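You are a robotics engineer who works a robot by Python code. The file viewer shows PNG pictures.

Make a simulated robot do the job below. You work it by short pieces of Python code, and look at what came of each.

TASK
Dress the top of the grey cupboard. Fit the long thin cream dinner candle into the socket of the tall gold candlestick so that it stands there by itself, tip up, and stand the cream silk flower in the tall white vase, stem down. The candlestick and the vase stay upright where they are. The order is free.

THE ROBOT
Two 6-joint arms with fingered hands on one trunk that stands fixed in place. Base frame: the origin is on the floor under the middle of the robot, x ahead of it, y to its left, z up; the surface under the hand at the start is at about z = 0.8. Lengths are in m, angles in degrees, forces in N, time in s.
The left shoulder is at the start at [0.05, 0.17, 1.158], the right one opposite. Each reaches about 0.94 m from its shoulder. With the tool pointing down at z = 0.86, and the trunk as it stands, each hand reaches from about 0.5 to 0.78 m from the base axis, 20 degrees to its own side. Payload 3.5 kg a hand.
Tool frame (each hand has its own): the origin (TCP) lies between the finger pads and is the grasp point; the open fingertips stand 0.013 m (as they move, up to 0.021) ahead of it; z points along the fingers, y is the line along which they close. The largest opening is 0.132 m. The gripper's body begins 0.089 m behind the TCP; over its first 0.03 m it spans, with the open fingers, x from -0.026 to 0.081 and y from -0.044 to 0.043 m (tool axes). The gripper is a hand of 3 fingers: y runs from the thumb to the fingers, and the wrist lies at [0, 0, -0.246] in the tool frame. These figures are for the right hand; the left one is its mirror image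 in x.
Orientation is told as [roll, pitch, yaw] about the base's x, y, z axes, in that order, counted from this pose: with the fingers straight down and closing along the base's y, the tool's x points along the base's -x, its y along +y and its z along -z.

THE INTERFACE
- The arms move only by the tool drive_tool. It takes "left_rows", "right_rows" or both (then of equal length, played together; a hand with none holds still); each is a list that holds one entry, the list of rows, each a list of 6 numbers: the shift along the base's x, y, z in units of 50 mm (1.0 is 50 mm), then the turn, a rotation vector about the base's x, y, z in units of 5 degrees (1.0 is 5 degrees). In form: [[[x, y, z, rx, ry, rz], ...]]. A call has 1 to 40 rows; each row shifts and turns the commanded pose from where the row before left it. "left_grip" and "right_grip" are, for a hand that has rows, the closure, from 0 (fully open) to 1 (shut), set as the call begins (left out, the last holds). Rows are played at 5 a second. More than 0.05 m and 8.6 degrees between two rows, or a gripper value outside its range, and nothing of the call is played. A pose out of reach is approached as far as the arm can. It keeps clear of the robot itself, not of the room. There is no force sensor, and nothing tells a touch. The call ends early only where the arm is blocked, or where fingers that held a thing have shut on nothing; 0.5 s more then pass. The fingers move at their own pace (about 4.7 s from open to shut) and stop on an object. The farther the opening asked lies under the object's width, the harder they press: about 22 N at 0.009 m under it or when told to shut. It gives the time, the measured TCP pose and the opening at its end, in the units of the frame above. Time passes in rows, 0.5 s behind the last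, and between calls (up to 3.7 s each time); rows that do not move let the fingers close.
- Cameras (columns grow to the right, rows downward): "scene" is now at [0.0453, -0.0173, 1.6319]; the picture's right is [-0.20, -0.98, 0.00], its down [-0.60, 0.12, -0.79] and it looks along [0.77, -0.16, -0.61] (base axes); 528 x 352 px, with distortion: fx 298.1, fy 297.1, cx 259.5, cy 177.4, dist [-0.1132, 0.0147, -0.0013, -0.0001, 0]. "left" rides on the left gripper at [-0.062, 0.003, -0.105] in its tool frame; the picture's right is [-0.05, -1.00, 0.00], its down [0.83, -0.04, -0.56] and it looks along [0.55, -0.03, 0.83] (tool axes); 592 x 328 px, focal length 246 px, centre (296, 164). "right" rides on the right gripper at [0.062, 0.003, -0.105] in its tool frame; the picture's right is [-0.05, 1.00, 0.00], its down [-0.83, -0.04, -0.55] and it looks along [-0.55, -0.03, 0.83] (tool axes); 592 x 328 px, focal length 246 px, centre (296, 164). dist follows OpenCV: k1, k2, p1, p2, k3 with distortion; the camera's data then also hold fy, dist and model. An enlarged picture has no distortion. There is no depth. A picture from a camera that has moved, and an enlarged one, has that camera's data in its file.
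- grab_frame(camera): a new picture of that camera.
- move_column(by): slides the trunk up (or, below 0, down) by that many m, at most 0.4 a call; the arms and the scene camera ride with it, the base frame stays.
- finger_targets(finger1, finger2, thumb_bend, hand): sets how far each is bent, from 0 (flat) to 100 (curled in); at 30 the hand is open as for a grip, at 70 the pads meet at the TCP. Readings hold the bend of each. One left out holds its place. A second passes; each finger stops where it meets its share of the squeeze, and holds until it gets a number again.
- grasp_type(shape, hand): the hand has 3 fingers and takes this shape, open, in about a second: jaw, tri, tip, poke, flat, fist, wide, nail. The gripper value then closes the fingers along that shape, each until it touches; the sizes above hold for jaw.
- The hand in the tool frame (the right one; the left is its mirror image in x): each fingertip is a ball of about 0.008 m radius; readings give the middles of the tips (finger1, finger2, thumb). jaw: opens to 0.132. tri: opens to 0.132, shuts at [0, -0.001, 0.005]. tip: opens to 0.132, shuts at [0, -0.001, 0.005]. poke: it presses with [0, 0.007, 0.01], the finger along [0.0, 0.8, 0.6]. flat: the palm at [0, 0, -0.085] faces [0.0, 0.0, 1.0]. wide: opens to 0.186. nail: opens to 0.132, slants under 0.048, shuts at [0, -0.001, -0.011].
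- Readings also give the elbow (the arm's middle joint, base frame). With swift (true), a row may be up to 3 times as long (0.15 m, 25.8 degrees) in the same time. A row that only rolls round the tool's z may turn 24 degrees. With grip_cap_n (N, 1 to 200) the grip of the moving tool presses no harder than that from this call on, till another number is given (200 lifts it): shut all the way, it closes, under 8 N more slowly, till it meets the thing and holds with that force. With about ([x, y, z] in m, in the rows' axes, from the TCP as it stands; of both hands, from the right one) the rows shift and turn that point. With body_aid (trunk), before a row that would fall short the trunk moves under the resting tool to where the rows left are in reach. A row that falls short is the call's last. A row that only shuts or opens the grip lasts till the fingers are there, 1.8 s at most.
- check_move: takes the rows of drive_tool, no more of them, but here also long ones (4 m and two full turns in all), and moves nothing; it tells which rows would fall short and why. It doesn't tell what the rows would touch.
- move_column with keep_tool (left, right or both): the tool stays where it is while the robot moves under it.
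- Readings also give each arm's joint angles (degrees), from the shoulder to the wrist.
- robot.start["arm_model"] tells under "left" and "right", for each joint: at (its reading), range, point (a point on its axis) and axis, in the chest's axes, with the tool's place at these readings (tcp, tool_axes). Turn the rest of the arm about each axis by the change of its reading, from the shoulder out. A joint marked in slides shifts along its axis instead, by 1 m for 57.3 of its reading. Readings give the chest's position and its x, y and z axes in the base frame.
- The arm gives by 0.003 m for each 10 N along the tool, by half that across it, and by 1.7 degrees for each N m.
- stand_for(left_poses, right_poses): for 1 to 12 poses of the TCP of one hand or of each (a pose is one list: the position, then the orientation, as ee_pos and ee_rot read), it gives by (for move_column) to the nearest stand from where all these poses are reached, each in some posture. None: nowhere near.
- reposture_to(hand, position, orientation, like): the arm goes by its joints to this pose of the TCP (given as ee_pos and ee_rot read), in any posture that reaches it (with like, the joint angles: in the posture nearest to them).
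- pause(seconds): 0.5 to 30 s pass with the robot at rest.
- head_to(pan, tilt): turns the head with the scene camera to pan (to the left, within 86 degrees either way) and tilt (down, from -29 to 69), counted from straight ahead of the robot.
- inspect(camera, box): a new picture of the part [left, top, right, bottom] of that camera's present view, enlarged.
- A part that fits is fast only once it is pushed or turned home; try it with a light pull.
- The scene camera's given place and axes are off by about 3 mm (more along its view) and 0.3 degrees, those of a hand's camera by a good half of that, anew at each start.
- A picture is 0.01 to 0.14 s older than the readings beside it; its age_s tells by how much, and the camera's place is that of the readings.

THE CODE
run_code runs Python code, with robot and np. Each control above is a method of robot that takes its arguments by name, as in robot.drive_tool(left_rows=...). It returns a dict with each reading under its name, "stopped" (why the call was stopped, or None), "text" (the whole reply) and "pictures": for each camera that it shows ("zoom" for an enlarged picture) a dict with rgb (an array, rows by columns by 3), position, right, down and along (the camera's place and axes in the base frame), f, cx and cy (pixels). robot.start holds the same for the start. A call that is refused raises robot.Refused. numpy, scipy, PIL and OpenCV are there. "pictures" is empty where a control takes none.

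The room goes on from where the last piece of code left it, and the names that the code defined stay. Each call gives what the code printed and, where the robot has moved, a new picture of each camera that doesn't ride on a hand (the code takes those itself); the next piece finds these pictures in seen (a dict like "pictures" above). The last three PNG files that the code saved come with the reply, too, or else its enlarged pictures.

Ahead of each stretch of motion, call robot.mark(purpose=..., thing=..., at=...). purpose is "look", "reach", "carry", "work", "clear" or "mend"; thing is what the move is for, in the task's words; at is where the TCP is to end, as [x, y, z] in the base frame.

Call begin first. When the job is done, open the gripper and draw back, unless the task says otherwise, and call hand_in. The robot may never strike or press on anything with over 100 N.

Request:
begin()

```text
The code runs in /workdir/runs/start0.
time_s: 0.0
left_ee_pos: [0.6826, 0.1701, 1.0786]
left_ee_rot: [0.0, 0.1, 0.1]
left_width: 0.1319
left_shape: jaw
left_bend: [30.0, 30.0, 30.0]
left_fingertips: [[-0.0116, 0.0743, 0.0048], [0.0126, 0.074, 0.0051], [0.0003, -0.0747, 0.0041]]
left_joint angles: [0.0, 104.9, 0.0, 13.4, 0.0, -104.9, 90.0]
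left_elbow: [0.5881, 0.1679, 1.2998]
right_ee_pos: [0.6624, -0.0149, 1.0785]
right_ee_rot: [0.0, 0.0, 0.0]
right_width: 0.132
right_shape: jaw
right_bend: [30.0, 30.0, 30.0]
right_fingertips: [[0.0113, 0.0735, 0.0051], [-0.012, 0.0738, 0.0056], [0.0003, -0.0743, 0.0041]]
right_joint angles: [-14.3, 104.9, 0.0, 13.4, 0.0, -105.0, -75.7]
right_elbow: [0.5646, -0.0398, 1.2988]
trunk travel left (down, up): [-0.643, 0.067]
chest position: [0.0003, 0.0007, 1.1565]
chest axes: [[1.0, 0.0, -0.0004], [0.0, 1.0, -0.0002], [0.0004, 0.0002, 1.0]]
head pan, tilt: [-11.7, 37.7]
at 0 s; pictures: scene
```

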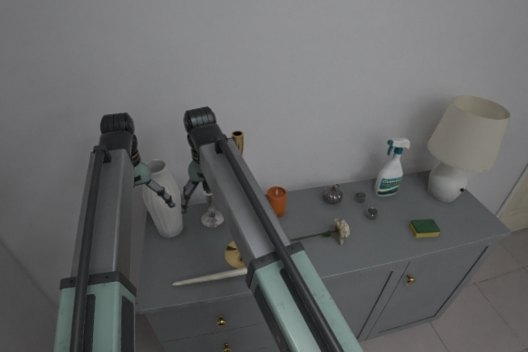

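```python
import json
print(robot.start.keys())
print(robot.start['arm_model'])
from PIL import Image
def sv(p,name,s=1):
    im=Image.fromarray(p['rgb']); 
    if s!=1: im=im.resize((int(im.width*s),int(im.height*s)),Image.LANCZOS)
    im.save(name)
def meta(p): return {k:v for k,v in p.items() if k!='rgb'}
L0=robot.grab_frame(camera='left')['pictures']['left']; R0=robot.grab_frame(camera='right')['pictures']['right']
S0=robot.start['pictures']['scene']
print(meta(L0),meta(R0),meta(S0))
sv(L0,'l.png',2);sv(R0,'r.png',2)
z=robot.inspect(camera='scene',box=[120,110,390,310])['pictures']['zoom']; print(meta(z),z['rgb'].shape); sv(z,'z.png'); Z0=z
```

```text
dict_keys(['stopped', 'text', 'time_s', 'left_ee_pos', 'left_ee_rot', 'left_width', 'left_shape', 'left_bend', 'left_fingertips', 'left_joint angles', 'left_elbow', 'right_ee_pos', 'right_ee_rot', 'right_width', 'right_shape', 'right_bend', 'right_fingertips', 'right_joint angles', 'right_elbow', 'trunk travel left (down, up)', 'chest position', 'chest axes', 'head pan, tilt', 'pictures', 'arm_model'])
{'left': {'at': [0.0, 104.88, 0.01, 13.43, 0.0, -104.88, 90.0], 'range': [[-107.0, 107.0], [38.0, 138.0], [0.0, 0.0], [0.0, 16.0], [-164.0, 164.0], [-115.0, 115.0], [-172.0, 172.0]], 'point': [[0.0496, 0.1698, -0.1292], [0.0496, 0.1698, 0.0008], [0.3395, 0.1698, 0.0779], [0.5853, 0.1698, 0.1433], [0.5853, 0.1698, 0.1433], [0.6819, 0.1698, 0.169], [0.6819, 0.1698, 0.104]], 'axis': [[-0.0004, -0.0002, 1.0], [0.0, -1.0, -0.0002], [0.0, 0.0, 0.0], [0.9664, 0.0, 0.2571], [-0.9664, 0.0, -0.2571], [0.0, -1.0, -0.0002], [-0.0004, -0.0002, 1.0]], 'slides': [False, False, False, True, False, False, False], 'tcp': [0.682, 0.1698, -0.0773], 'tool_axes': [[-1.0, 0.0, -0.0004], [0.0, 1.0, 0.0002], [0.0004, 0.0002, -1.0]]}, 'right': {'at':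 [-14.32, 104.95, 0.0, 13.42, 0.0, -104.95, -75.67], 'range': [[-107.0, 107.0], [38.0, 138.0], [0.0, 0.0], [0.0, 16.0], [-164.0, 164.0], [-115.0, 115.0], [-172.0, 172.0]], 'point': [[0.0496, -0.1702, -0.1293], [0.0496, -0.1702, 0.0007], [0.3304, -0.0985, 0.0782], [0.5683, -0.0378, 0.1439], [0.5683, -0.0378, 0.1439], [0.6619, -0.0139, 0.1697], [0.6619, -0.0139, 0.1047]], 'axis': [[0.0004, 0.0002, -1.0], [0.2474, -0.9689, -0.0001], [0.0, 0.0, 0.0], [0.936, 0.2389, 0.2583], [0.936, 0.2389, 0.2583], [0.2473, -0.9689, 0.0], [0.0003, 0.0001, -1.0]], 'slides': [False, False, False, True, False, False, False], 'tcp': [0.6619, -0.0139, -0.0767], 'tool_axes': [[-1.0, 0.0001, -0.0003], [0.0001, 1.0, 0.0001], [0.0003, 0.0001, -1.0]]}}
{'position': array([0.7448, 0.1728, 1.1835]), 'right': array([ 0.0506, -0.9988,  0.0016]), 'down': array([-0.8311, -0.0412,  0.5546]), 'along': array([-0.5537, -0.0293, -0.8321]), 'f': 246.3, 'cx': 296.0, 'cy': 164.0, 'age_s': 0.032} {'position': array([ 0.6012, -0.0111,  1.1843]), 'right': array([ 5.170e-02,  9.986e-01, -2.000e-04]), 'down': array([ 0.8306, -0.0428,  0.5551]), 'along': array([ 0.5544, -0.0288, -0.8318]), 'f': 246.3, 'cx': 296.0, 'cy': 164.0, 'age_s': 0.036} {'position': array([ 0.0453, -0.0173,  1.6319]), 'right': array([-2.028e-01, -9.792e-01,  3.000e-04]), 'down': array([-0.5991,  0.1239, -0.791 ]), 'along': array([ 0.7746, -0.1606, -0.6118]), 'f': 298.1, 'cx': 259.5, 'cy': 177.4, 'fy': 297.1, 'dist': array([-1.132e-01,  1.470e-02, -1.300e-03, -1.000e-04,  0.000e+00]), 'model': 'radial', 'age_s': 0.026}
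{'position': array([ 0.0453, -0.0173,  1.6319]), 'right': array([-2.028e-01, -9.792e-01,  3.000e-04]), 'down': array([-0.5991,  0.1239, -0.791 ]), 'along': array([ 0.7746, -0.1606, -0.6118]), 'f': 503.0, 'cx': 272.3, 'cy': 117.3, 'age_s': 0.026} (354, 528, 3)
at 0 s; pictures: l.png, r.png, z.png
```

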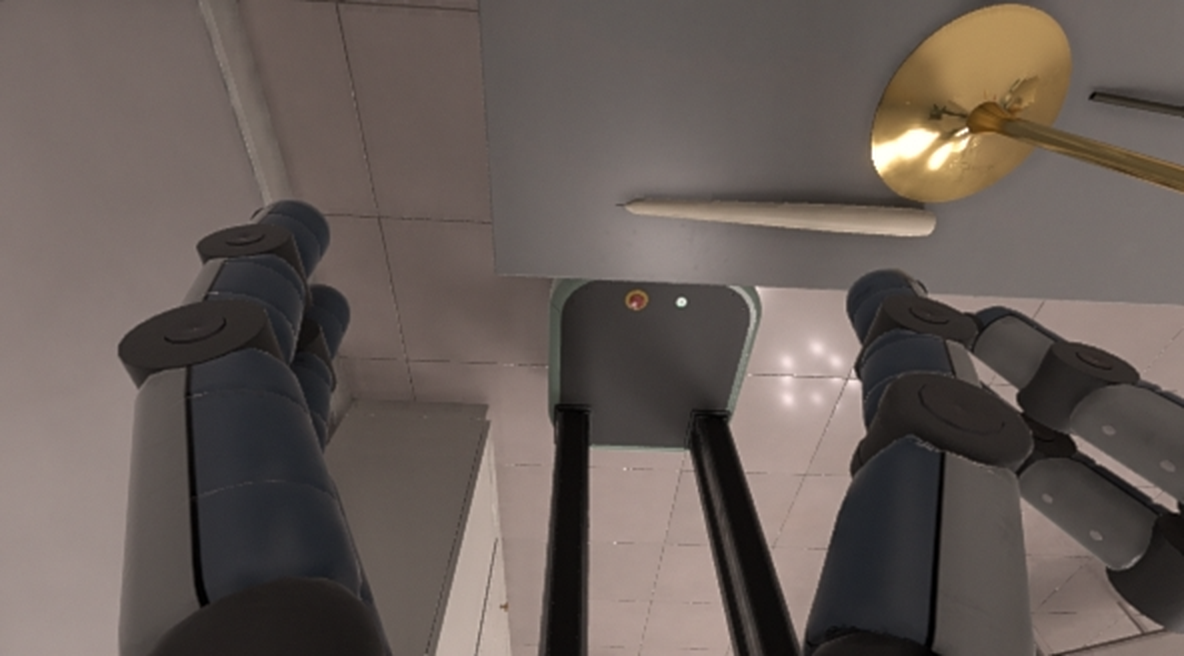

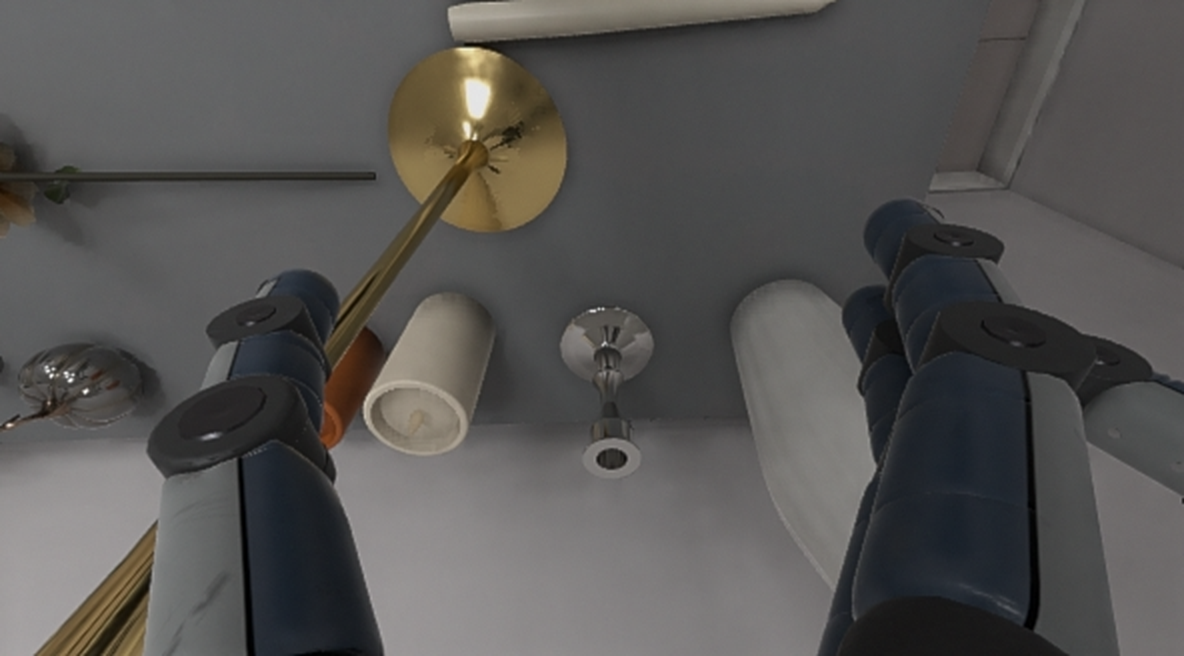

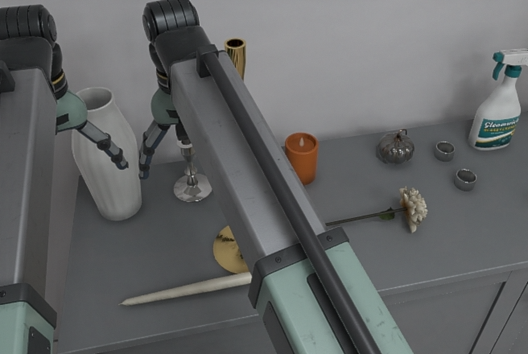

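```python
import cv2
def ray(p,u,v):
    if 'dist' in p:
        K=np.array([[p['f'],0,p['cx']],[0,p.get('fy',p['f']),p['cy']],[0,0,1]])
        x,y=cv2.undistortPoints(np.array([[[u,v]]],float),K,np.array(p['dist']))[0,0]
    else: x=(u-p['cx'])/p['f']; y=(v-p['cy'])/p.get('fy',p['f'])
    d=x*p['right']+y*p['down']+p['along']
    return np.array(p['position']),d/np.linalg.norm(d)
def onz(p,u,v,z):
    o,d=ray(p,u,v); return o+d*(z-o[2])/d[2]
def tri(*obs):
    A=np.zeros((3,3));b=np.zeros(3);rs=[]
    for p,u,v in obs:
        o,d=ray(p,u,v);M=np.eye(3)-np.outer(d,d);A+=M;b+=M@o;rs.append((o,M))
    X=np.linalg.solve(A,b)
    return X,[round(float(np.linalg.norm(M@(X-o))),4) for o,M in rs]
def proj(p,X):
    d=np.array(X)-p['position'];x=d@p['right']/(d@p['along']);y=d@p['down']/(d@p['along'])
    if 'dist' in p:
        k1,k2,p1,p2,k3=p['dist'];r=x*x+y*y;s=1+k1*r+k2*r*r
        x,y=x*s+2*p1*x*y+p2*(r+2*x*x),y*s+p1*(r+2*y*y)+2*p2*x*y
    return np.array([p['cx']+p['f']*x,p['cy']+p.get('fy',p['f'])*y])
np.set_printoptions(precision=4,suppress=True)
def zoom(cam,box,name=None,s=2):
    z=robot.inspect(camera=cam,box=box)['pictures']['zoom']
    if name: sv(z,name,s)
    return z
Za=zoom('scene',[205,120,275,166],'a.png'); Zb=zoom('scene',[120,150,255,240],'b.png'); Zc=zoom('scene',[160,230,270,303],'c.png')
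for z in (Za,Zb,Zc): print(meta(z),z['rgb'].shape)
```

```text
{'position': array([ 0.0453, -0.0173,  1.6319]), 'right': array([-0.2028, -0.9792,  0.0003]), 'down': array([-0.5991,  0.1239, -0.791 ]), 'along': array([ 0.7746, -0.1606, -0.6118]), 'f': 2233.1, 'cx': 411.6, 'cy': 437.4, 'age_s': 0.026} (354, 528, 3)
{'position': array([ 0.0453, -0.0173,  1.6319]), 'right': array([-0.2028, -0.9792,  0.0003]), 'down': array([-0.5991,  0.1239, -0.791 ]), 'along': array([ 0.7746, -0.1606, -0.6118]), 'f': 1128.9, 'cx': 545.0, 'cy': 107.2, 'age_s': 0.026} (354, 528, 3)
{'position': array([ 0.0453, -0.0173,  1.6319]), 'right': array([-0.2028, -0.9792,  0.0003]), 'down': array([-0.5991,  0.1239, -0.791 ]), 'along': array([ 0.7746, -0.1606, -0.6118]), 'f': 1358.5, 'cx': 474.4, 'cy': -241.7, 'age_s': 0.026} (354, 528, 3)
at 0 s; pictures: a.png, b.png, c.png
```

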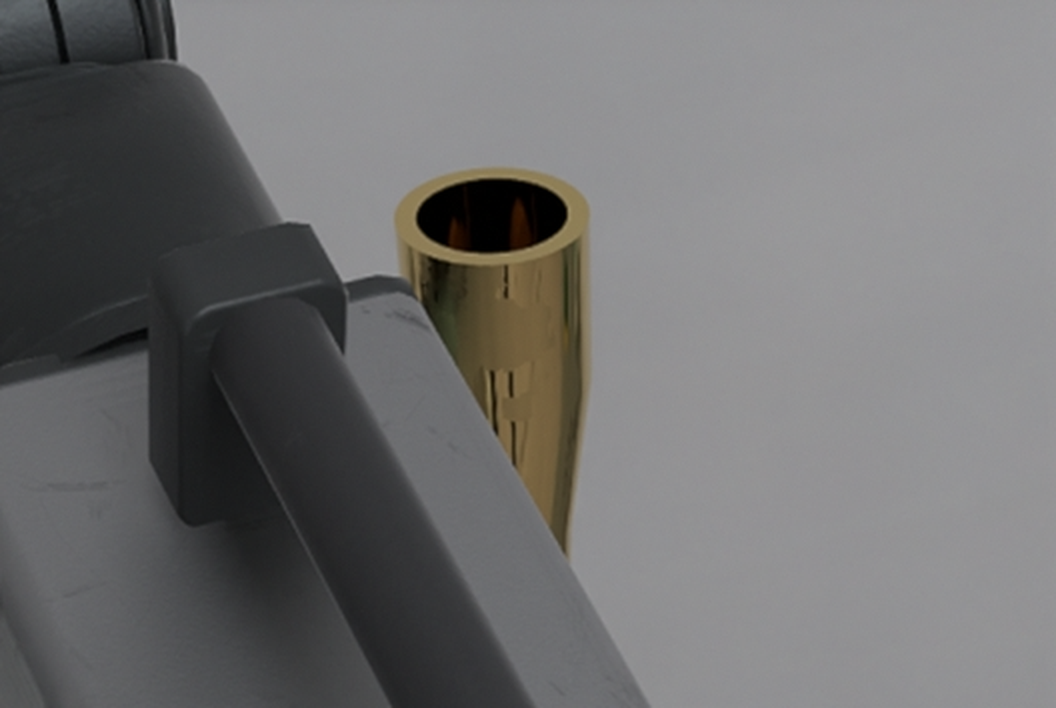

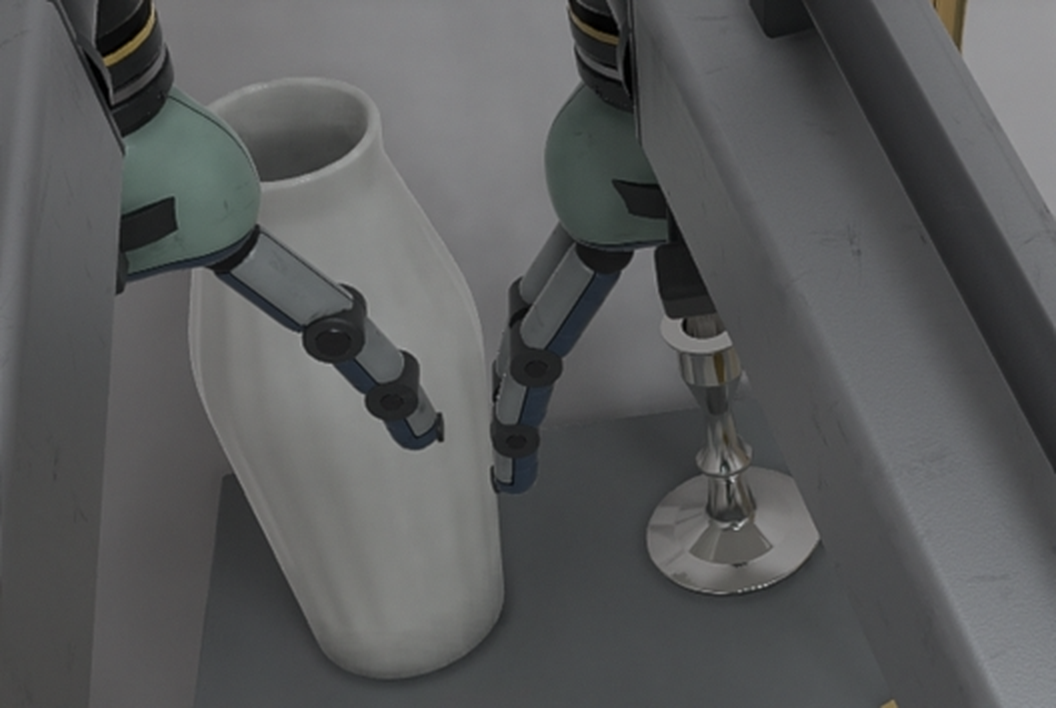

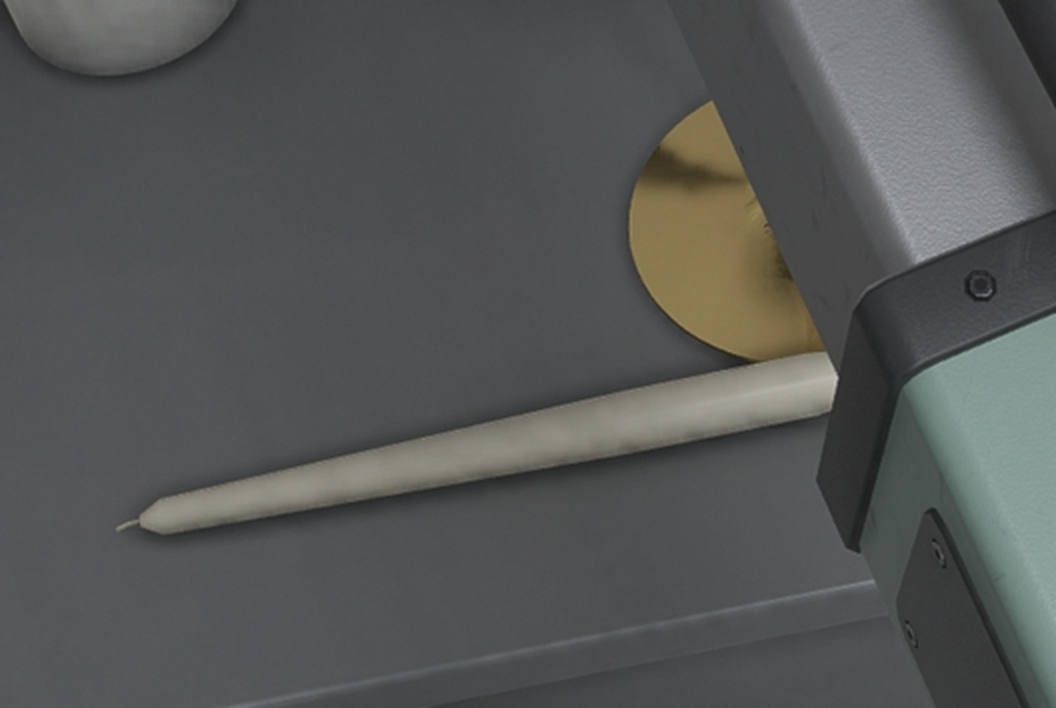

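```python
Zd=zoom('left',[295,60,485,150],'a.png'); Ze=zoom('right',[180,0,430,130],'b.png'); Zf=zoom('scene',[280,205,365,262],'c.png')
for z in (Zd,Ze,Zf): print(meta(z),z['rgb'].shape)
print('tip',tri((Zc,70,260),(L0,312.5,102.5)))
print('stem end',tri((R0,187.5,88),(L0,545,48)))
print('stick foot',tri((R0,236.5,77),(L0,492,59)))
```

```text
{'position': array([0.7448, 0.1728, 1.1835]), 'right': array([ 0.0506, -0.9988,  0.0016]), 'down': array([-0.8311, -0.0412,  0.5546]), 'along': array([-0.5537, -0.0293, -0.8321]), 'f': 767.4, 'cx': 3.1, 'cy': 347.8, 'age_s': 0.032} (328, 592, 3)
{'position': array([ 0.6012, -0.0111,  1.1843]), 'right': array([ 0.0517,  0.9986, -0.0002]), 'down': array([ 0.8306, -0.0428,  0.5551]), 'along': array([ 0.5544, -0.0288, -0.8318]), 'f': 583.2, 'cx': 274.7, 'cy': 388.4, 'age_s': 0.036} (328, 592, 3)
{'position': array([ 0.0453, -0.0173,  1.6319]), 'right': array([-0.2028, -0.9792,  0.0003]), 'down': array([-0.5991,  0.1239, -0.791 ]), 'along': array([ 0.7746, -0.1606, -0.6118]), 'f': 1777.4, 'cx': -119.9, 'cy': -165.7, 'age_s': 0.026} (354, 528, 3)
tip (array([0.6093, 0.1419, 0.8022]), [0.003, 0.003])
stem end (array([ 0.7061, -0.1849,  0.8009]), [0.0004, 0.0004])
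stick foot (array([ 0.69  , -0.1021,  0.8191]), [0.0006, 0.0006])
at 0 s; pictures: a.png, b.png, c.png
```

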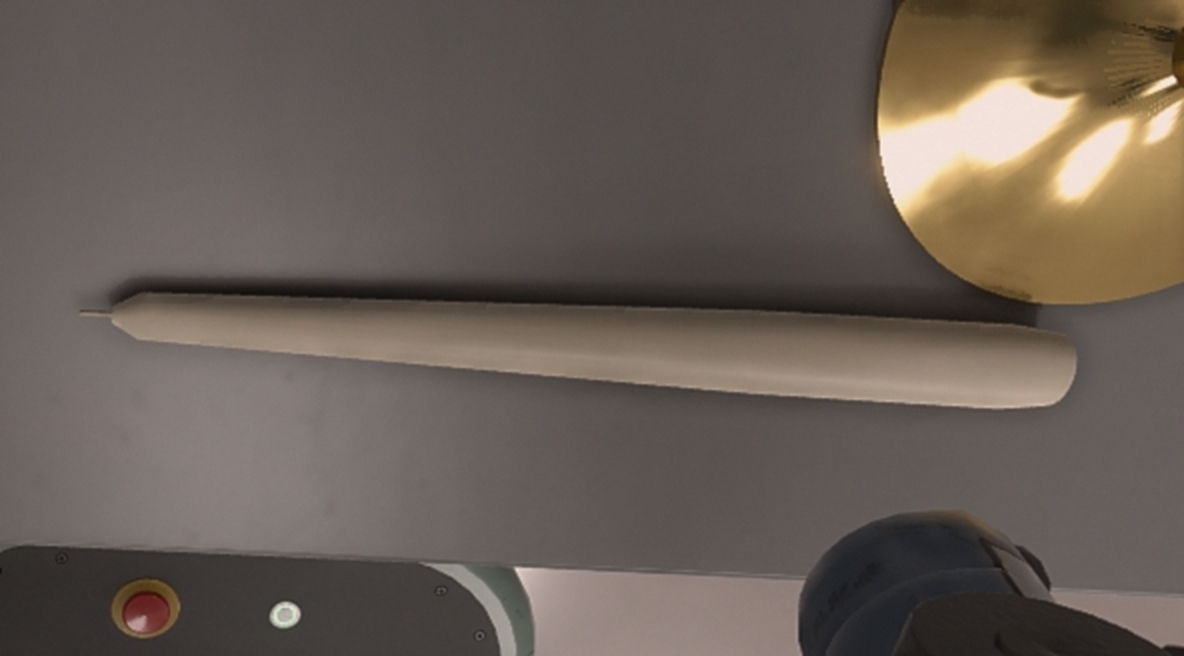

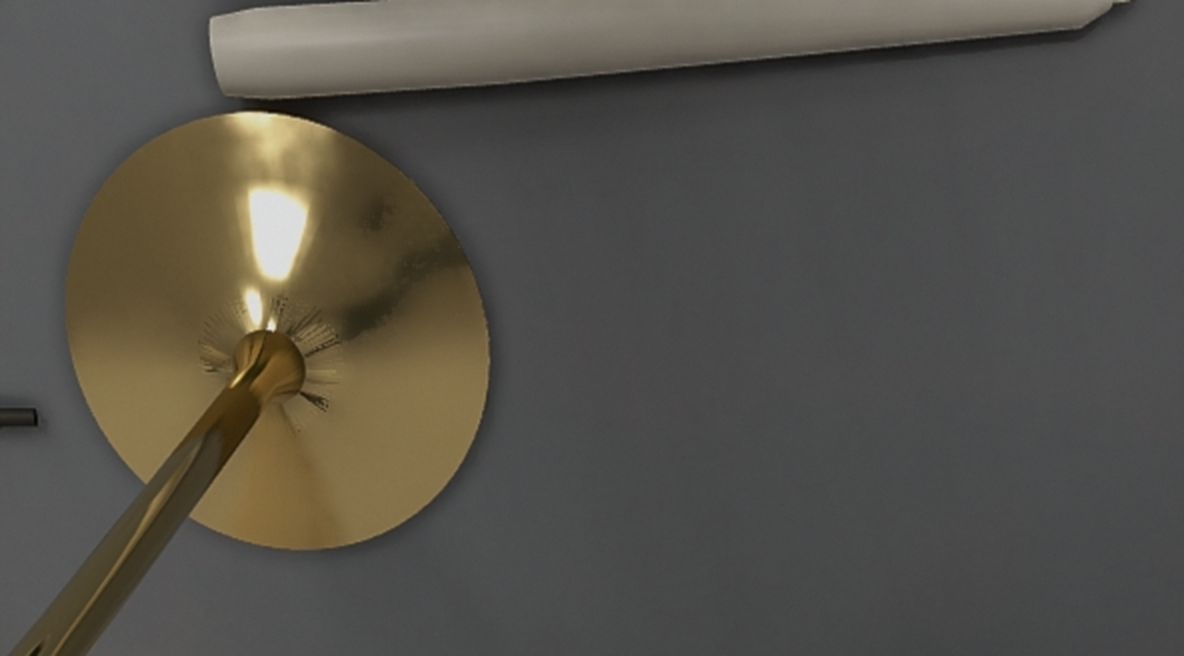

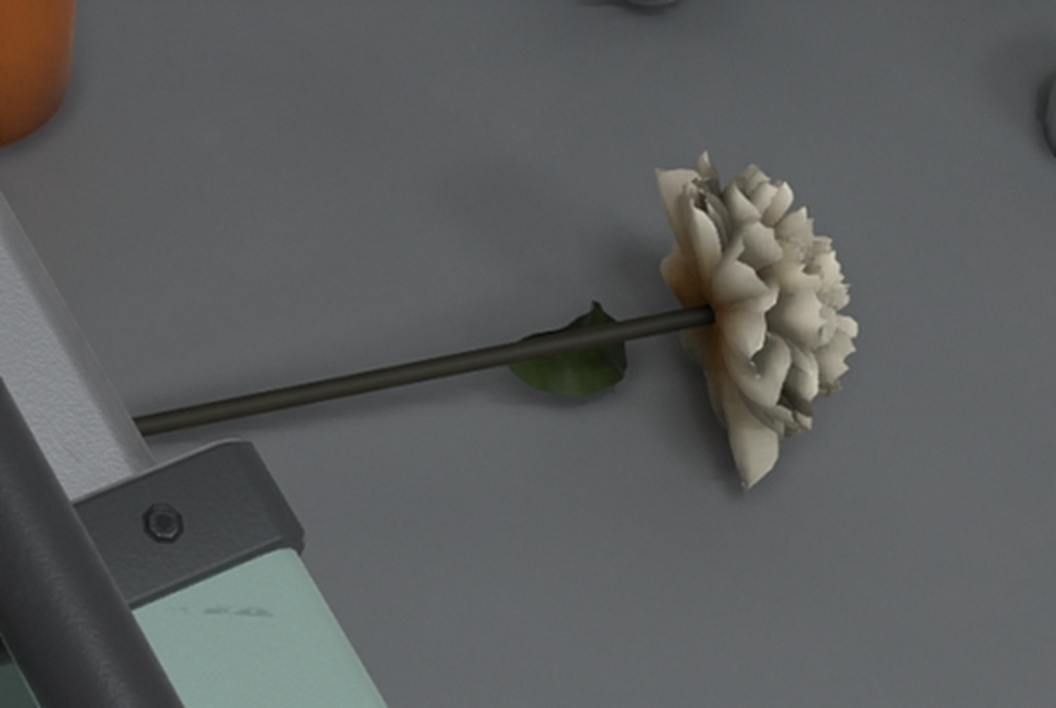

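```python
print('tip',tri((Zc,70,260),(Zd,56,157)), tri((Zc,70,260),(Zd,56,157),(Ze,556,1)))
print('butt',tri((Zd,531,185),(Ze,111,27)))
# foot circle
def circ(P):
    P=np.array(P);A=np.c_[2*P[:,0],2*P[:,1],np.ones(len(P))];b=(P[:,:2]**2).sum(1)
    s=np.linalg.lstsq(A,b,rcond=None)[0];r=np.sqrt(s[2]+s[0]**2+s[1]**2)
    return s[:2],r,np.abs(np.linalg.norm(P[:,:2]-s[:2],axis=1)-r).max()
for z in (0.795,0.80,0.805):
    print(z,circ([onz(Ze,u/2,v/2,z) for u,v in [(256,111),(66,300),(490,355),(305,550),(120,166),(420,187),(440,490),(110,440)]]),
     circ([onz(L0,u/2,v/2,z) for u,v in [(871,148),(935,203),(1072,60),(1008,4),(900,72),(1040,140)]]),
     circ([onz(Zc,u/2,v/2,z) for u,v in [(629,220),(712,101),(750,360),(652,152),(660,305)]]))
for z in (1.2,1.22,1.24,1.25,1.26,1.28):
    print(z,onz(Za,246,107.5,z),circ([onz(Za,u/2,v/2,z) for u,v in [(395,217),(590,215),(492,166),(492,265)]]),circ([onz(Za,u/2,v/2,z) for u,v in [(416,217),(568,214),(492,178),(492,253)]]))
Zg=zoom('right',[0,45,200,145],'a.png');Zh=zoom('right',[0,220,150,328],'b.png');Zi=zoom('right',[330,120,480,310],'c.png')
```

```text
tip (array([0.609 , 0.1415, 0.8028]), [0.0033, 0.0033]) (array([0.6094, 0.1416, 0.8029]), [0.0033, 0.0034, 0.0006])
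butt (array([ 0.6104, -0.101 ,  0.8149]), [0.0017, 0.0017])
0.795 (array([ 0.6916, -0.1027]), np.float64(0.06758230820196051), np.float64(0.00041687580613758435)) (array([ 0.689 , -0.1072]), np.float64(0.06690673335501003), np.float64(0.0016444638679308232)) (array([ 0.6945, -0.0975]), np.float64(0.06735473690170181), np.float64(0.00042124774440756296))
0.8 (array([ 0.6904, -0.1015]), np.float64(0.06671431040845639), np.float64(0.00041152163446993295)) (array([ 0.6898, -0.1036]), np.float64(0.06604564283563812), np.float64(0.0016232995967832564)) (array([ 0.6906, -0.097 ]), np.float64(0.06695233077849226), np.float64(0.00041873102947409535))
0.805 (array([ 0.6893, -0.1003]), np.float64(0.06584631261495381), np.float64(0.00040616746280378035)) (array([ 0.6905, -0.1   ]), np.float64(0.06518455231626825), np.float64(0.0016021353256382292)) (array([ 0.6867, -0.0966]), np.float64(0.0665499246552952), np.float64(0.0004162143145520214))
1.2 [ 0.8116 -0.11    1.2   ] (array([ 0.8117, -0.1102]), np.float64(0.019303459050559527), np.float64(0.0002766777336441553)) (array([ 0.8116, -0.1101]), np.float64(0.014824595059426245), np.float64(9.276447862152648e-07))
1.22 [ 0.7761 -0.1058  1.22  ] (array([ 0.7762, -0.1059]), np.float64(0.01840957347286637), np.float64(0.0002638656135288478)) (array([ 0.7761, -0.1058]), np.float64(0.014138112306002988), np.float64(8.846883592927846e-07))
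1.24 [ 0.7406 -0.1015  1.24  ] (array([ 0.7407, -0.1016]), np.float64(0.017515687895143545), np.float64(0.0002510534934403348)) (array([ 0.7406, -0.1015]), np.float64(0.013451629552597261), np.float64(8.417319171238197e-07))
1.25 [ 0.7228 -0.0993  1.25  ] (array([ 0.723 , -0.0994]), np.float64(0.017068745106288287), np.float64(0.00024464743339297143)) (array([ 0.7228, -0.0993]), np.float64(0.01310838817593661), np.float64(8.202536533885585e-07))
1.26 [ 0.7051 -0.0972  1.26  ] (array([ 0.7052, -0.0973]), np.float64(0.0166218023174493), np.float64(0.00023824137332437503)) (array([ 0.7051, -0.0972]), np.float64(0.012765146799268285), np.float64(7.987753976625156e-07))
1.28 [ 0.6696 -0.0929  1.28  ] (array([ 0.6697, -0.093 ]), np.float64(0.015727916739733255), np.float64(0.00022542925322951296)) (array([ 0.6696, -0.0929]), np.float64(0.012078664045854006), np.float64(7.558189583679875e-07))
at 0 s; pictures: a.png, b.png, c.png
```

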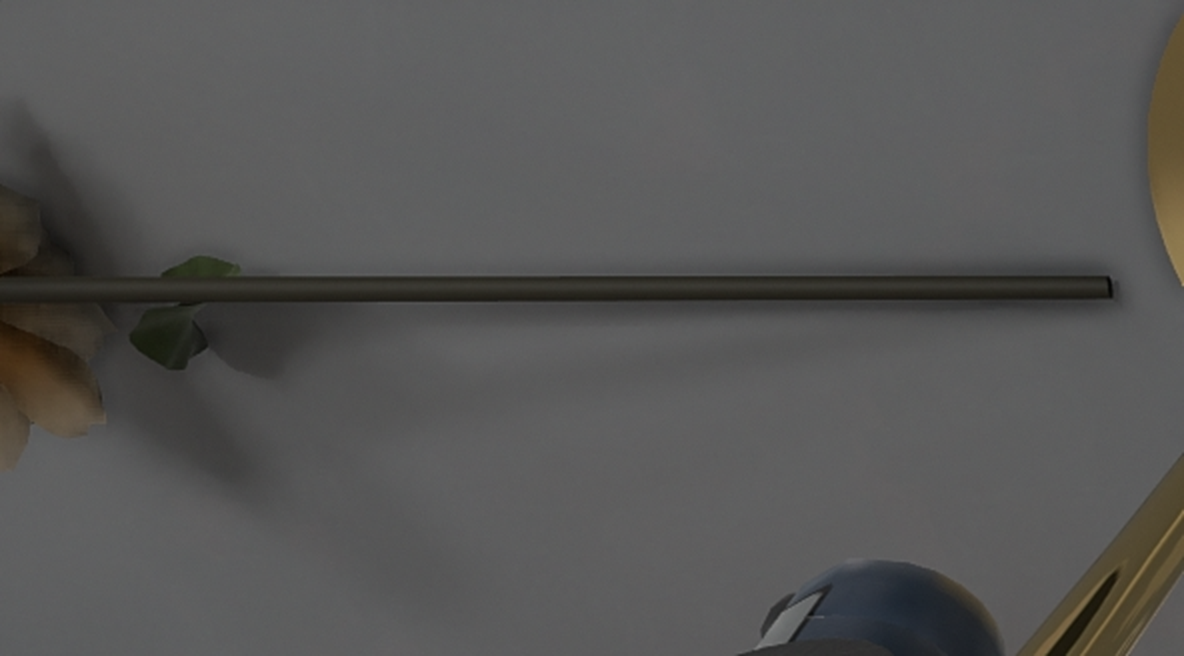

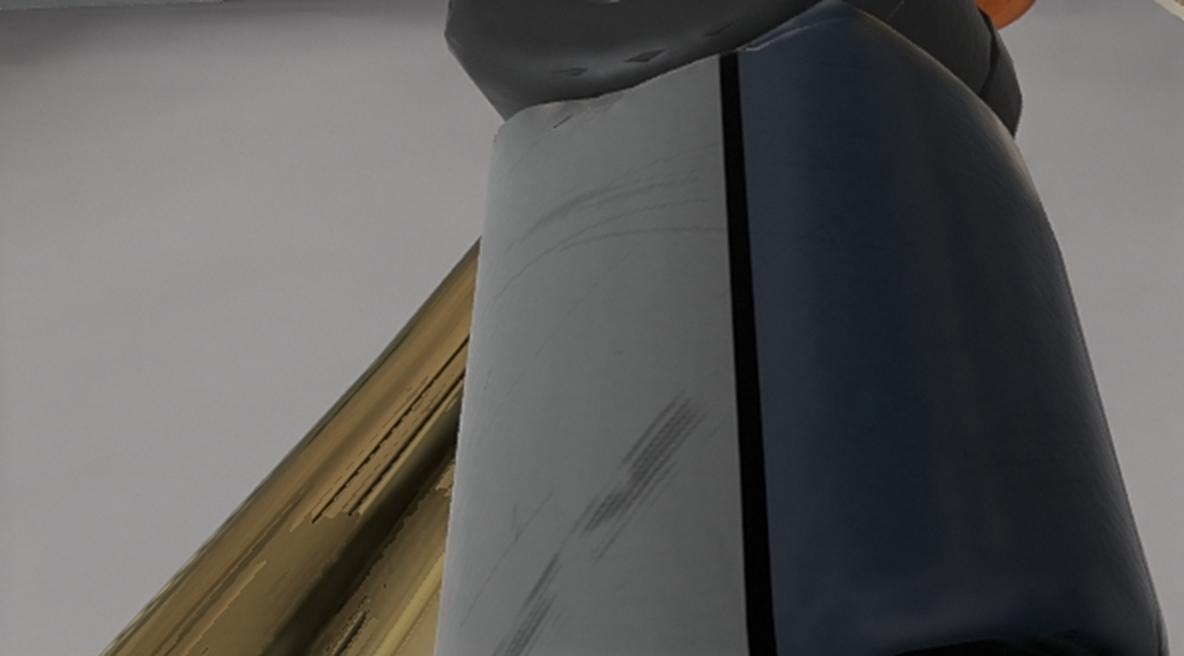

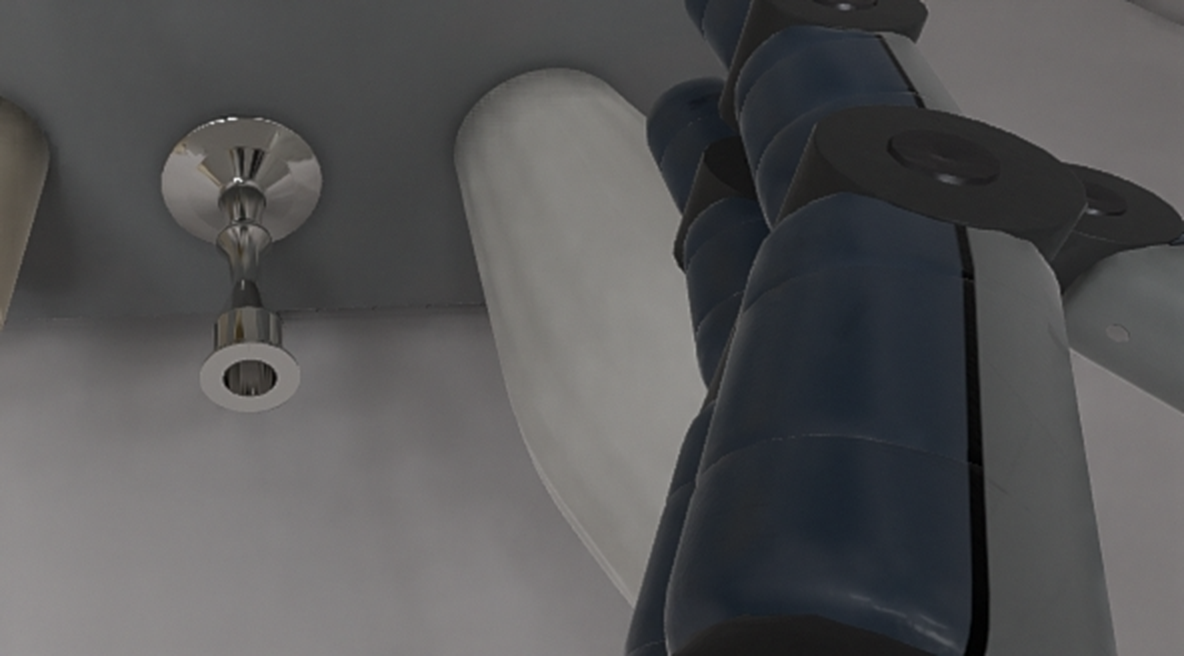

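```python
print('baseboard',onz(L0,145,100,0),onz(L0,120,2,0),onz(R0,490,85,0),onz(S0,55,300,0))
print('cab behind',onz(L0,176,200,0),onz(L0,244,203,0))
print('table front',onz(L0,249,137,0.8),onz(L0,590,151,0.8),'back',onz(R0,350,210,0.8),onz(Zb,111,238,0.8))
print('vase base',circ([onz(Zb,u/2,v/2,0.803) for u,v in [(322,655),(385,679),(450,665),(490,635),(503,605)]]),circ([onz(Zi,u/2,v/2,0.803) for u,v in [(455,145),(480,100),(555,68),(600,78)]]))
for z in (1.08,1.1,1.12,1.14):
    print(z,circ([onz(Zb,u/2,v/2,z) for u,v in [(210,103),(300,77),(378,115),(345,160),(265,188)]]),circ([onz(Zb,u/2,v/2,z) for u,v in [(222,110),(300,86),(367,118),(335,157),(265,179)]]))
# flower stem = intersection of two planes
def plane(p,a,b):
    o,d1=ray(p,*a);_,d2=ray(p,*b);n=np.cross(d1,d2);return o,n/np.linalg.norm(n)
def hit(p,u,v,pl):
    o,d=ray(p,u,v);return o+d*((pl[0]-o)@pl[1])/(d@pl[1])
plS=plane(Zf,(70,213),(355,157.5));plR=plane(Zg,(0,145),(555,143.5))
print([hit(Zg,u,v,plS) for u,v in [(555,143.5),(300,144.3),(120,144.7),(0,145)]])
print([hit(Zf,u,v,plR) for u,v in [(70,213),(255,177),(313,166),(355,157.5),(425,145),(352,76),(374,244)]])
for u,a,b in [(145,293,340),(400,298,362),(600,303,380),(730,309,392),(900,318,404),(1015,324,409),(1060,332,403)]:
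    pl=(np.array([0.6095,0,0]),np.array([1.,0,0])); c=onz(Zd,u/2,(a+b)/4,0.81); dep=(c-Zd['position'])@Zd['along']
    print(c,(b-a)/2/Zd['f']*dep*np.cos(np.arctan(((a+b)/4-Zd['cy'])/Zd['f'])))
```

```text
baseboard [0.2982 0.8919 0.    ] [0.7021 0.8757 0.    ] [0.9866 0.8935 0.    ] [1.1536 1.0351 0.    ]
cab behind [-0.3569  0.8832  0.    ] [-0.3614  0.451   0.    ]
table front [0.542 0.244 0.8  ] [ 0.5443 -0.3713  0.8   ] back [0.9816 0.085  0.8   ] [0.9713 0.2549 0.8   ]
vase base (array([0.8541, 0.1552]), np.float64(0.0459078376318482), np.float64(0.0006726886110947142)) (array([0.8585, 0.1494]), np.float64(0.045321891406879915), np.float64(3.5141920111392277e-06))
1.08 (array([0.8693, 0.1598]), np.float64(0.040155176346140124), np.float64(0.0006878433390317823)) (array([0.8688, 0.1579]), np.float64(0.033532498995413246), np.float64(0.0008538662546856285))
1.1 (array([0.8395, 0.1534]), np.float64(0.03870001503626872), np.float64(0.0006629169632800178)) (array([0.839 , 0.1515]), np.float64(0.03231733324090478), np.float64(0.0008229234659625773))
1.12 (array([0.8096, 0.147 ]), np.float64(0.03724485372639173), np.float64(0.0006379905875219041)) (array([0.8091, 0.1452]), np.float64(0.031102167486411376), np.float64(0.0007919806772464129))
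1.14 (array([0.7797, 0.1406]), np.float64(0.035789692416510574), np.float64(0.0006130642117710278)) (array([0.7793, 0.1388]), np.float64(0.02988700173191044), np.float64(0.0007610378885291973))
[array([ 0.7058, -0.184 ,  0.8038]), array([ 0.6942, -0.3007,  0.8238]), array([ 0.6866, -0.3759,  0.8368]), array([ 0.6818, -0.4231,  0.8449])]
[array([ 0.6975, -0.2664,  0.818 ]), array([ 0.6867, -0.3745,  0.8365]), array([ 0.6834, -0.4084,  0.8419]), array([ 0.6809, -0.4328,  0.8466]), array([ 0.6772, -0.474 ,  0.852 ]), array([ 0.6519, -0.4004,  0.9494]), array([ 0.7188, -0.4865,  0.7101])]
[0.6123 0.1306 0.81  ] 0.011458105485290184
[0.612  0.0659 0.81  ] 0.015717212906576697
[0.6115 0.0147 0.81  ] 0.019027220578133355
[ 0.6108 -0.019   0.81  ] 0.020608530880216053
[ 0.6102 -0.0634  0.81  ] 0.02147326211639089
[ 0.6102 -0.0934  0.81  ] 0.02128626293856553
[ 0.6106 -0.105   0.81  ] 0.017790262786015705
at 0 s; pictures: none, as the robot has not moved
```

```python
from scipy.spatial.transform import Rotation as Rot, Slerp
from scipy.interpolate import CubicSpline, PchipInterpolator
RB=Rot.from_matrix(np.diag([-1.,1,-1]))
def RR(rpy): return Rot.from_euler('xyz',rpy,degrees=True)*RB
def rpy(R): return (R*RB.inv()).as_euler('xyz',degrees=True)
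ST=dict(robot.start)
def pose(h): return np.array(ST[h+'_ee_pos'],float),RR(ST[h+'_ee_rot'])
def ease(n,a=0.25):
    t=(np.arange(n)+.5)/n; v=np.minimum(1,np.minimum(t,1-t)/a); v=np.sin(v*np.pi/2)
    return np.r_[0,np.cumsum(v)/v.sum()]
def torows(P,Rs):
    return [[float(x) for x in np.r_[(P[i+1]-P[i])/0.05,(Rs[i+1]*Rs[i].inv()).as_rotvec(degrees=True)/5]] for i in range(len(P)-1)]
def line(h,p1,R1,n,a=0.3):
    p0,R0_=pose(h); s=np.clip(ease(n,a),0,1)
    if R1 is None:R1=R0_
    return torows([p0+(np.array(p1)-p0)*k for k in s],Slerp([0,1],Rot.concatenate([R0_,R1]))(s))
def show(r):
    for k in ['stopped','time_s','left_ee_pos','right_ee_pos','right_ee_rot','right_width','right_bend','right_fingertips','right_joint angles','chest position']: print(k,r.get(k))
def drive(**k):
    global ST
    for h in ('left_rows','right_rows'):
        if h in k: k[h]=[k[h]]
    r=robot.drive_tool(**k); ST.update(r); show(r); return r
n=16
p0,Ra=pose('right'); s=np.clip(ease(n,0.3),0,1)
p1=np.array([0.611,-0.010,0.885])
sx=1-(1-s)**2
P=[np.r_[p0[:2]+(p1-p0)[:2]*a,p0[2]+(p1-p0)[2]*b] for a,b in zip(sx,s)]
rr=torows(P,Slerp([0,1],Rot.concatenate([Ra,RR([0,0,-90.5])]))(s))
pl0,Rl=pose('left'); pl1=np.array([0.60,0.42,1.08])
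lr=torows([pl0+(pl1-pl0)*a for a in sx],Slerp([0,1],Rot.concatenate([Rl,RR([0,0,24])]))(sx))
print(np.abs(np.array(rr)).max(0),np.abs(np.array(lr)).max(0))
c=robot.check_move(left_rows=[lr],right_rows=[rr]);print(c['text'])
```

```text
[0.1277 0.0122 0.3086 0.     0.     1.4433] [0.2052 0.6207 0.0035 0.0005 0.0024 0.5936]
every row is in reach
left fingertips at the last pose, as now bent (base frame): [[0.581, 0.493, 1.076], [0.559, 0.483, 1.076], [0.63, 0.351, 1.077]]
right fingertips at the last pose, as now bent (base frame): [[0.685, 0.002, 0.882], [0.685, -0.022, 0.882], [0.536, -0.008, 0.883]]
at 0 s; pictures: scene
```

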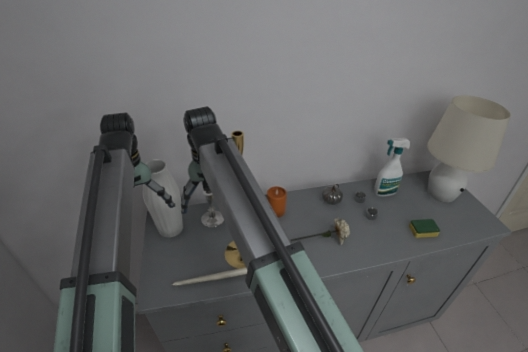

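```python
robot.mark(purpose='reach',thing='long thin cream dinner candle',at=[0.611,-0.010,0.819])
r=drive(left_rows=lr,right_rows=rr,right_grip=0.66)
R1=robot.grab_frame(camera='right')['pictures']['right'];sv(R1,'a.png',2);print(meta(R1))
S1=robot.grab_frame(camera='scene')['pictures']['scene'];print(meta(S1))
Zj=zoom('scene',[120,150,255,240],'b.png')
```

```text
stopped None
time_s 4.7
left_ee_pos [0.6003, 0.4206, 1.0806]
right_ee_pos [0.6112, -0.0102, 0.8864]
right_ee_rot [-0.2, -0.1, -90.3]
right_width 0.0433
right_bend [57.0, 57.0, 57.0]
right_fingertips [[0.0121, 0.0301, 0.0052], [-0.0125, 0.0297, 0.0057], [-0.0005, -0.0317, 0.0044]]
right_joint angles [-15.9, 87.7, 0.0, 9.4, 0.0, -87.9, 16.2]
chest position [0.0002, 0.001, 1.1565]
{'position': array([0.6149, 0.052 , 0.9926]), 'right': array([ 0.9984, -0.0573, -0.0019]), 'down': array([-0.0466, -0.8294,  0.5568]), 'along': array([-0.0335, -0.5557, -0.8306]), 'f': 246.3, 'cx': 296.0, 'cy': 164.0, 'age_s': 0.032}
{'position': array([ 0.0451, -0.0168,  1.6319]), 'right': array([-0.2028, -0.9792,  0.0005]), 'down': array([-0.599 ,  0.1236, -0.7912]), 'along': array([ 0.7747, -0.1608, -0.6116]), 'f': 298.1, 'cx': 259.5, 'cy': 177.4, 'fy': 297.1, 'dist': array([-0.1132,  0.0147, -0.0013, -0.0001,  0.    ]), 'model': 'radial', 'age_s': 0.023}
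at 5 s; pictures: scene, a.png, b.png
```

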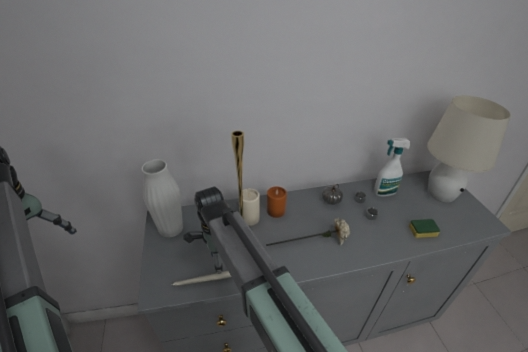

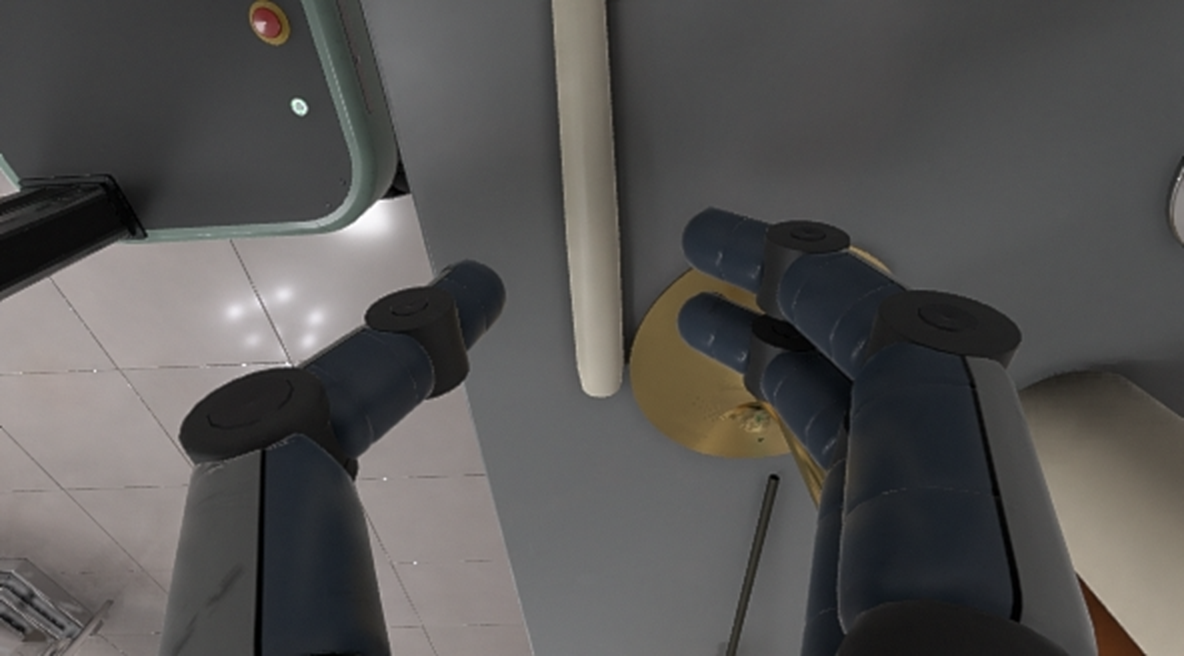

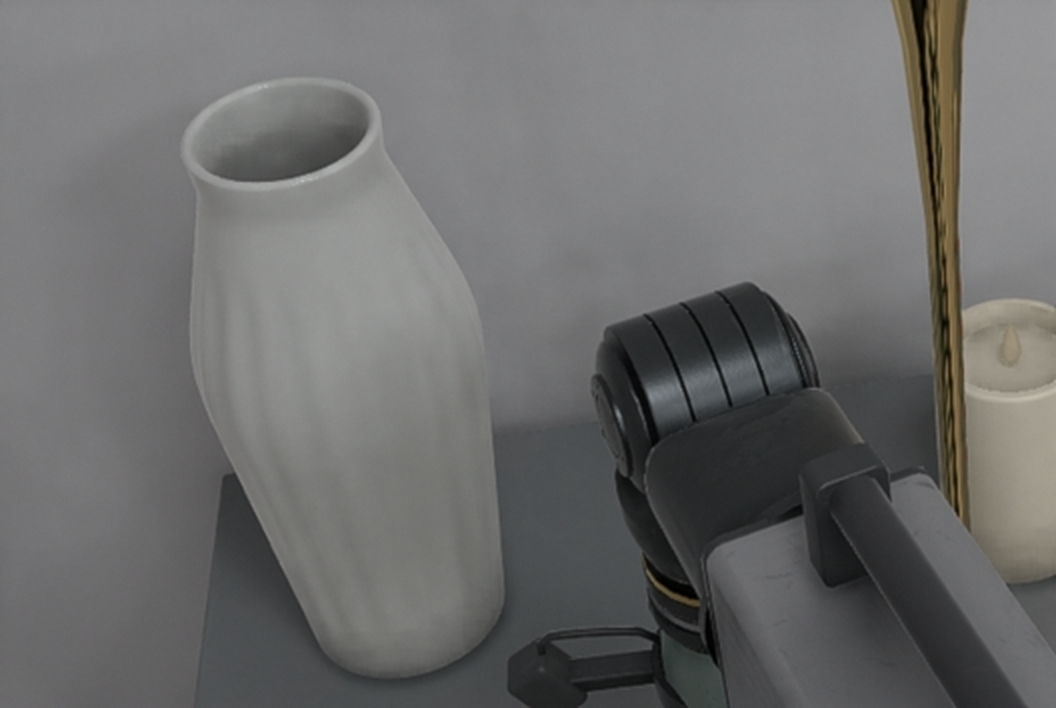

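```python
Zk=zoom('right',[270,160,420,250],'a.png')
print('stem end',tri((R1,387,238.7),(Zg,555,143.5),(L0,545,48)),tri((R1,387,238.7),(Zg,555,143.5)))
for u0,u1,v in [(552,607,2),(559,615,130),(568,621,250),(578,622,365)]:
    c=onz(R1,(u0+u1)/4,v/2,0.811);print(c,(u1-u0)/2/246.3*((c-R1['position'])@R1['along']))
for z in (0.795,0.8,0.805): print(z,circ([onz(R1,u/2,v/2,z) for u,v in [(630,365),(690,269),(645,315),(660,432),(735,458),(880,258)]]))
print('edge',onz(R1,411/2,195/2,0.8),onz(R1,534/2,655/2,0.8))
for z in (1.08,1.09): print(z,circ([onz(Zj,u/2,v/2,z) for u,v in [(181,150),(210,103),(300,77),(381,115),(345,163),(250,192),(200,180)]]),circ([onz(Zj,u/2,v/2,z) for u,v in [(192,150),(222,108),(300,86),(368,118),(335,158),(250,181)]]))
Zl=zoom('scene',[205,120,275,166],'b.png')
```

```text
stem end (array([ 0.7061, -0.1837,  0.8033]), [0.0007, 0.0005, 0.001]) (array([ 0.706 , -0.1838,  0.8041]), [0.0003, 0.0003])
[0.6107 0.0512 0.811 ] 0.01690748404591696
[0.6106 0.0138 0.811 ] 0.01957652959212145
[ 0.6107 -0.0319  0.811 ] 0.02126236508988875
[ 0.6101 -0.0905  0.811 ] 0.020560037589926774
0.795 (array([ 0.6946, -0.1071]), np.float64(0.07011915304074334), np.float64(0.000351083528773638))
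0.8 (array([ 0.6926, -0.103 ]), np.float64(0.06834488297392312), np.float64(0.0003421998362457268))
0.805 (array([ 0.6906, -0.099 ]), np.float64(0.0665706129070979), np.float64(0.0003333161437089338))
edge [ 0.5387 -0.009   0.8   ] [ 0.5388 -0.4076  0.8   ]
1.08 (array([0.8685, 0.1593]), np.float64(0.040819328335426085), np.float64(0.0012416916162488675)) (array([0.8683, 0.1593]), np.float64(0.03457089864726341), np.float64(0.0012394530366998044))
1.09 (array([0.8536, 0.1561]), np.float64(0.040079713761493566), np.float64(0.0012191931271024956)) (array([0.8534, 0.1561]), np.float64(0.03394450077361428), np.float64(0.0012169951088711259))
at 5 s; pictures: a.png, b.png
```

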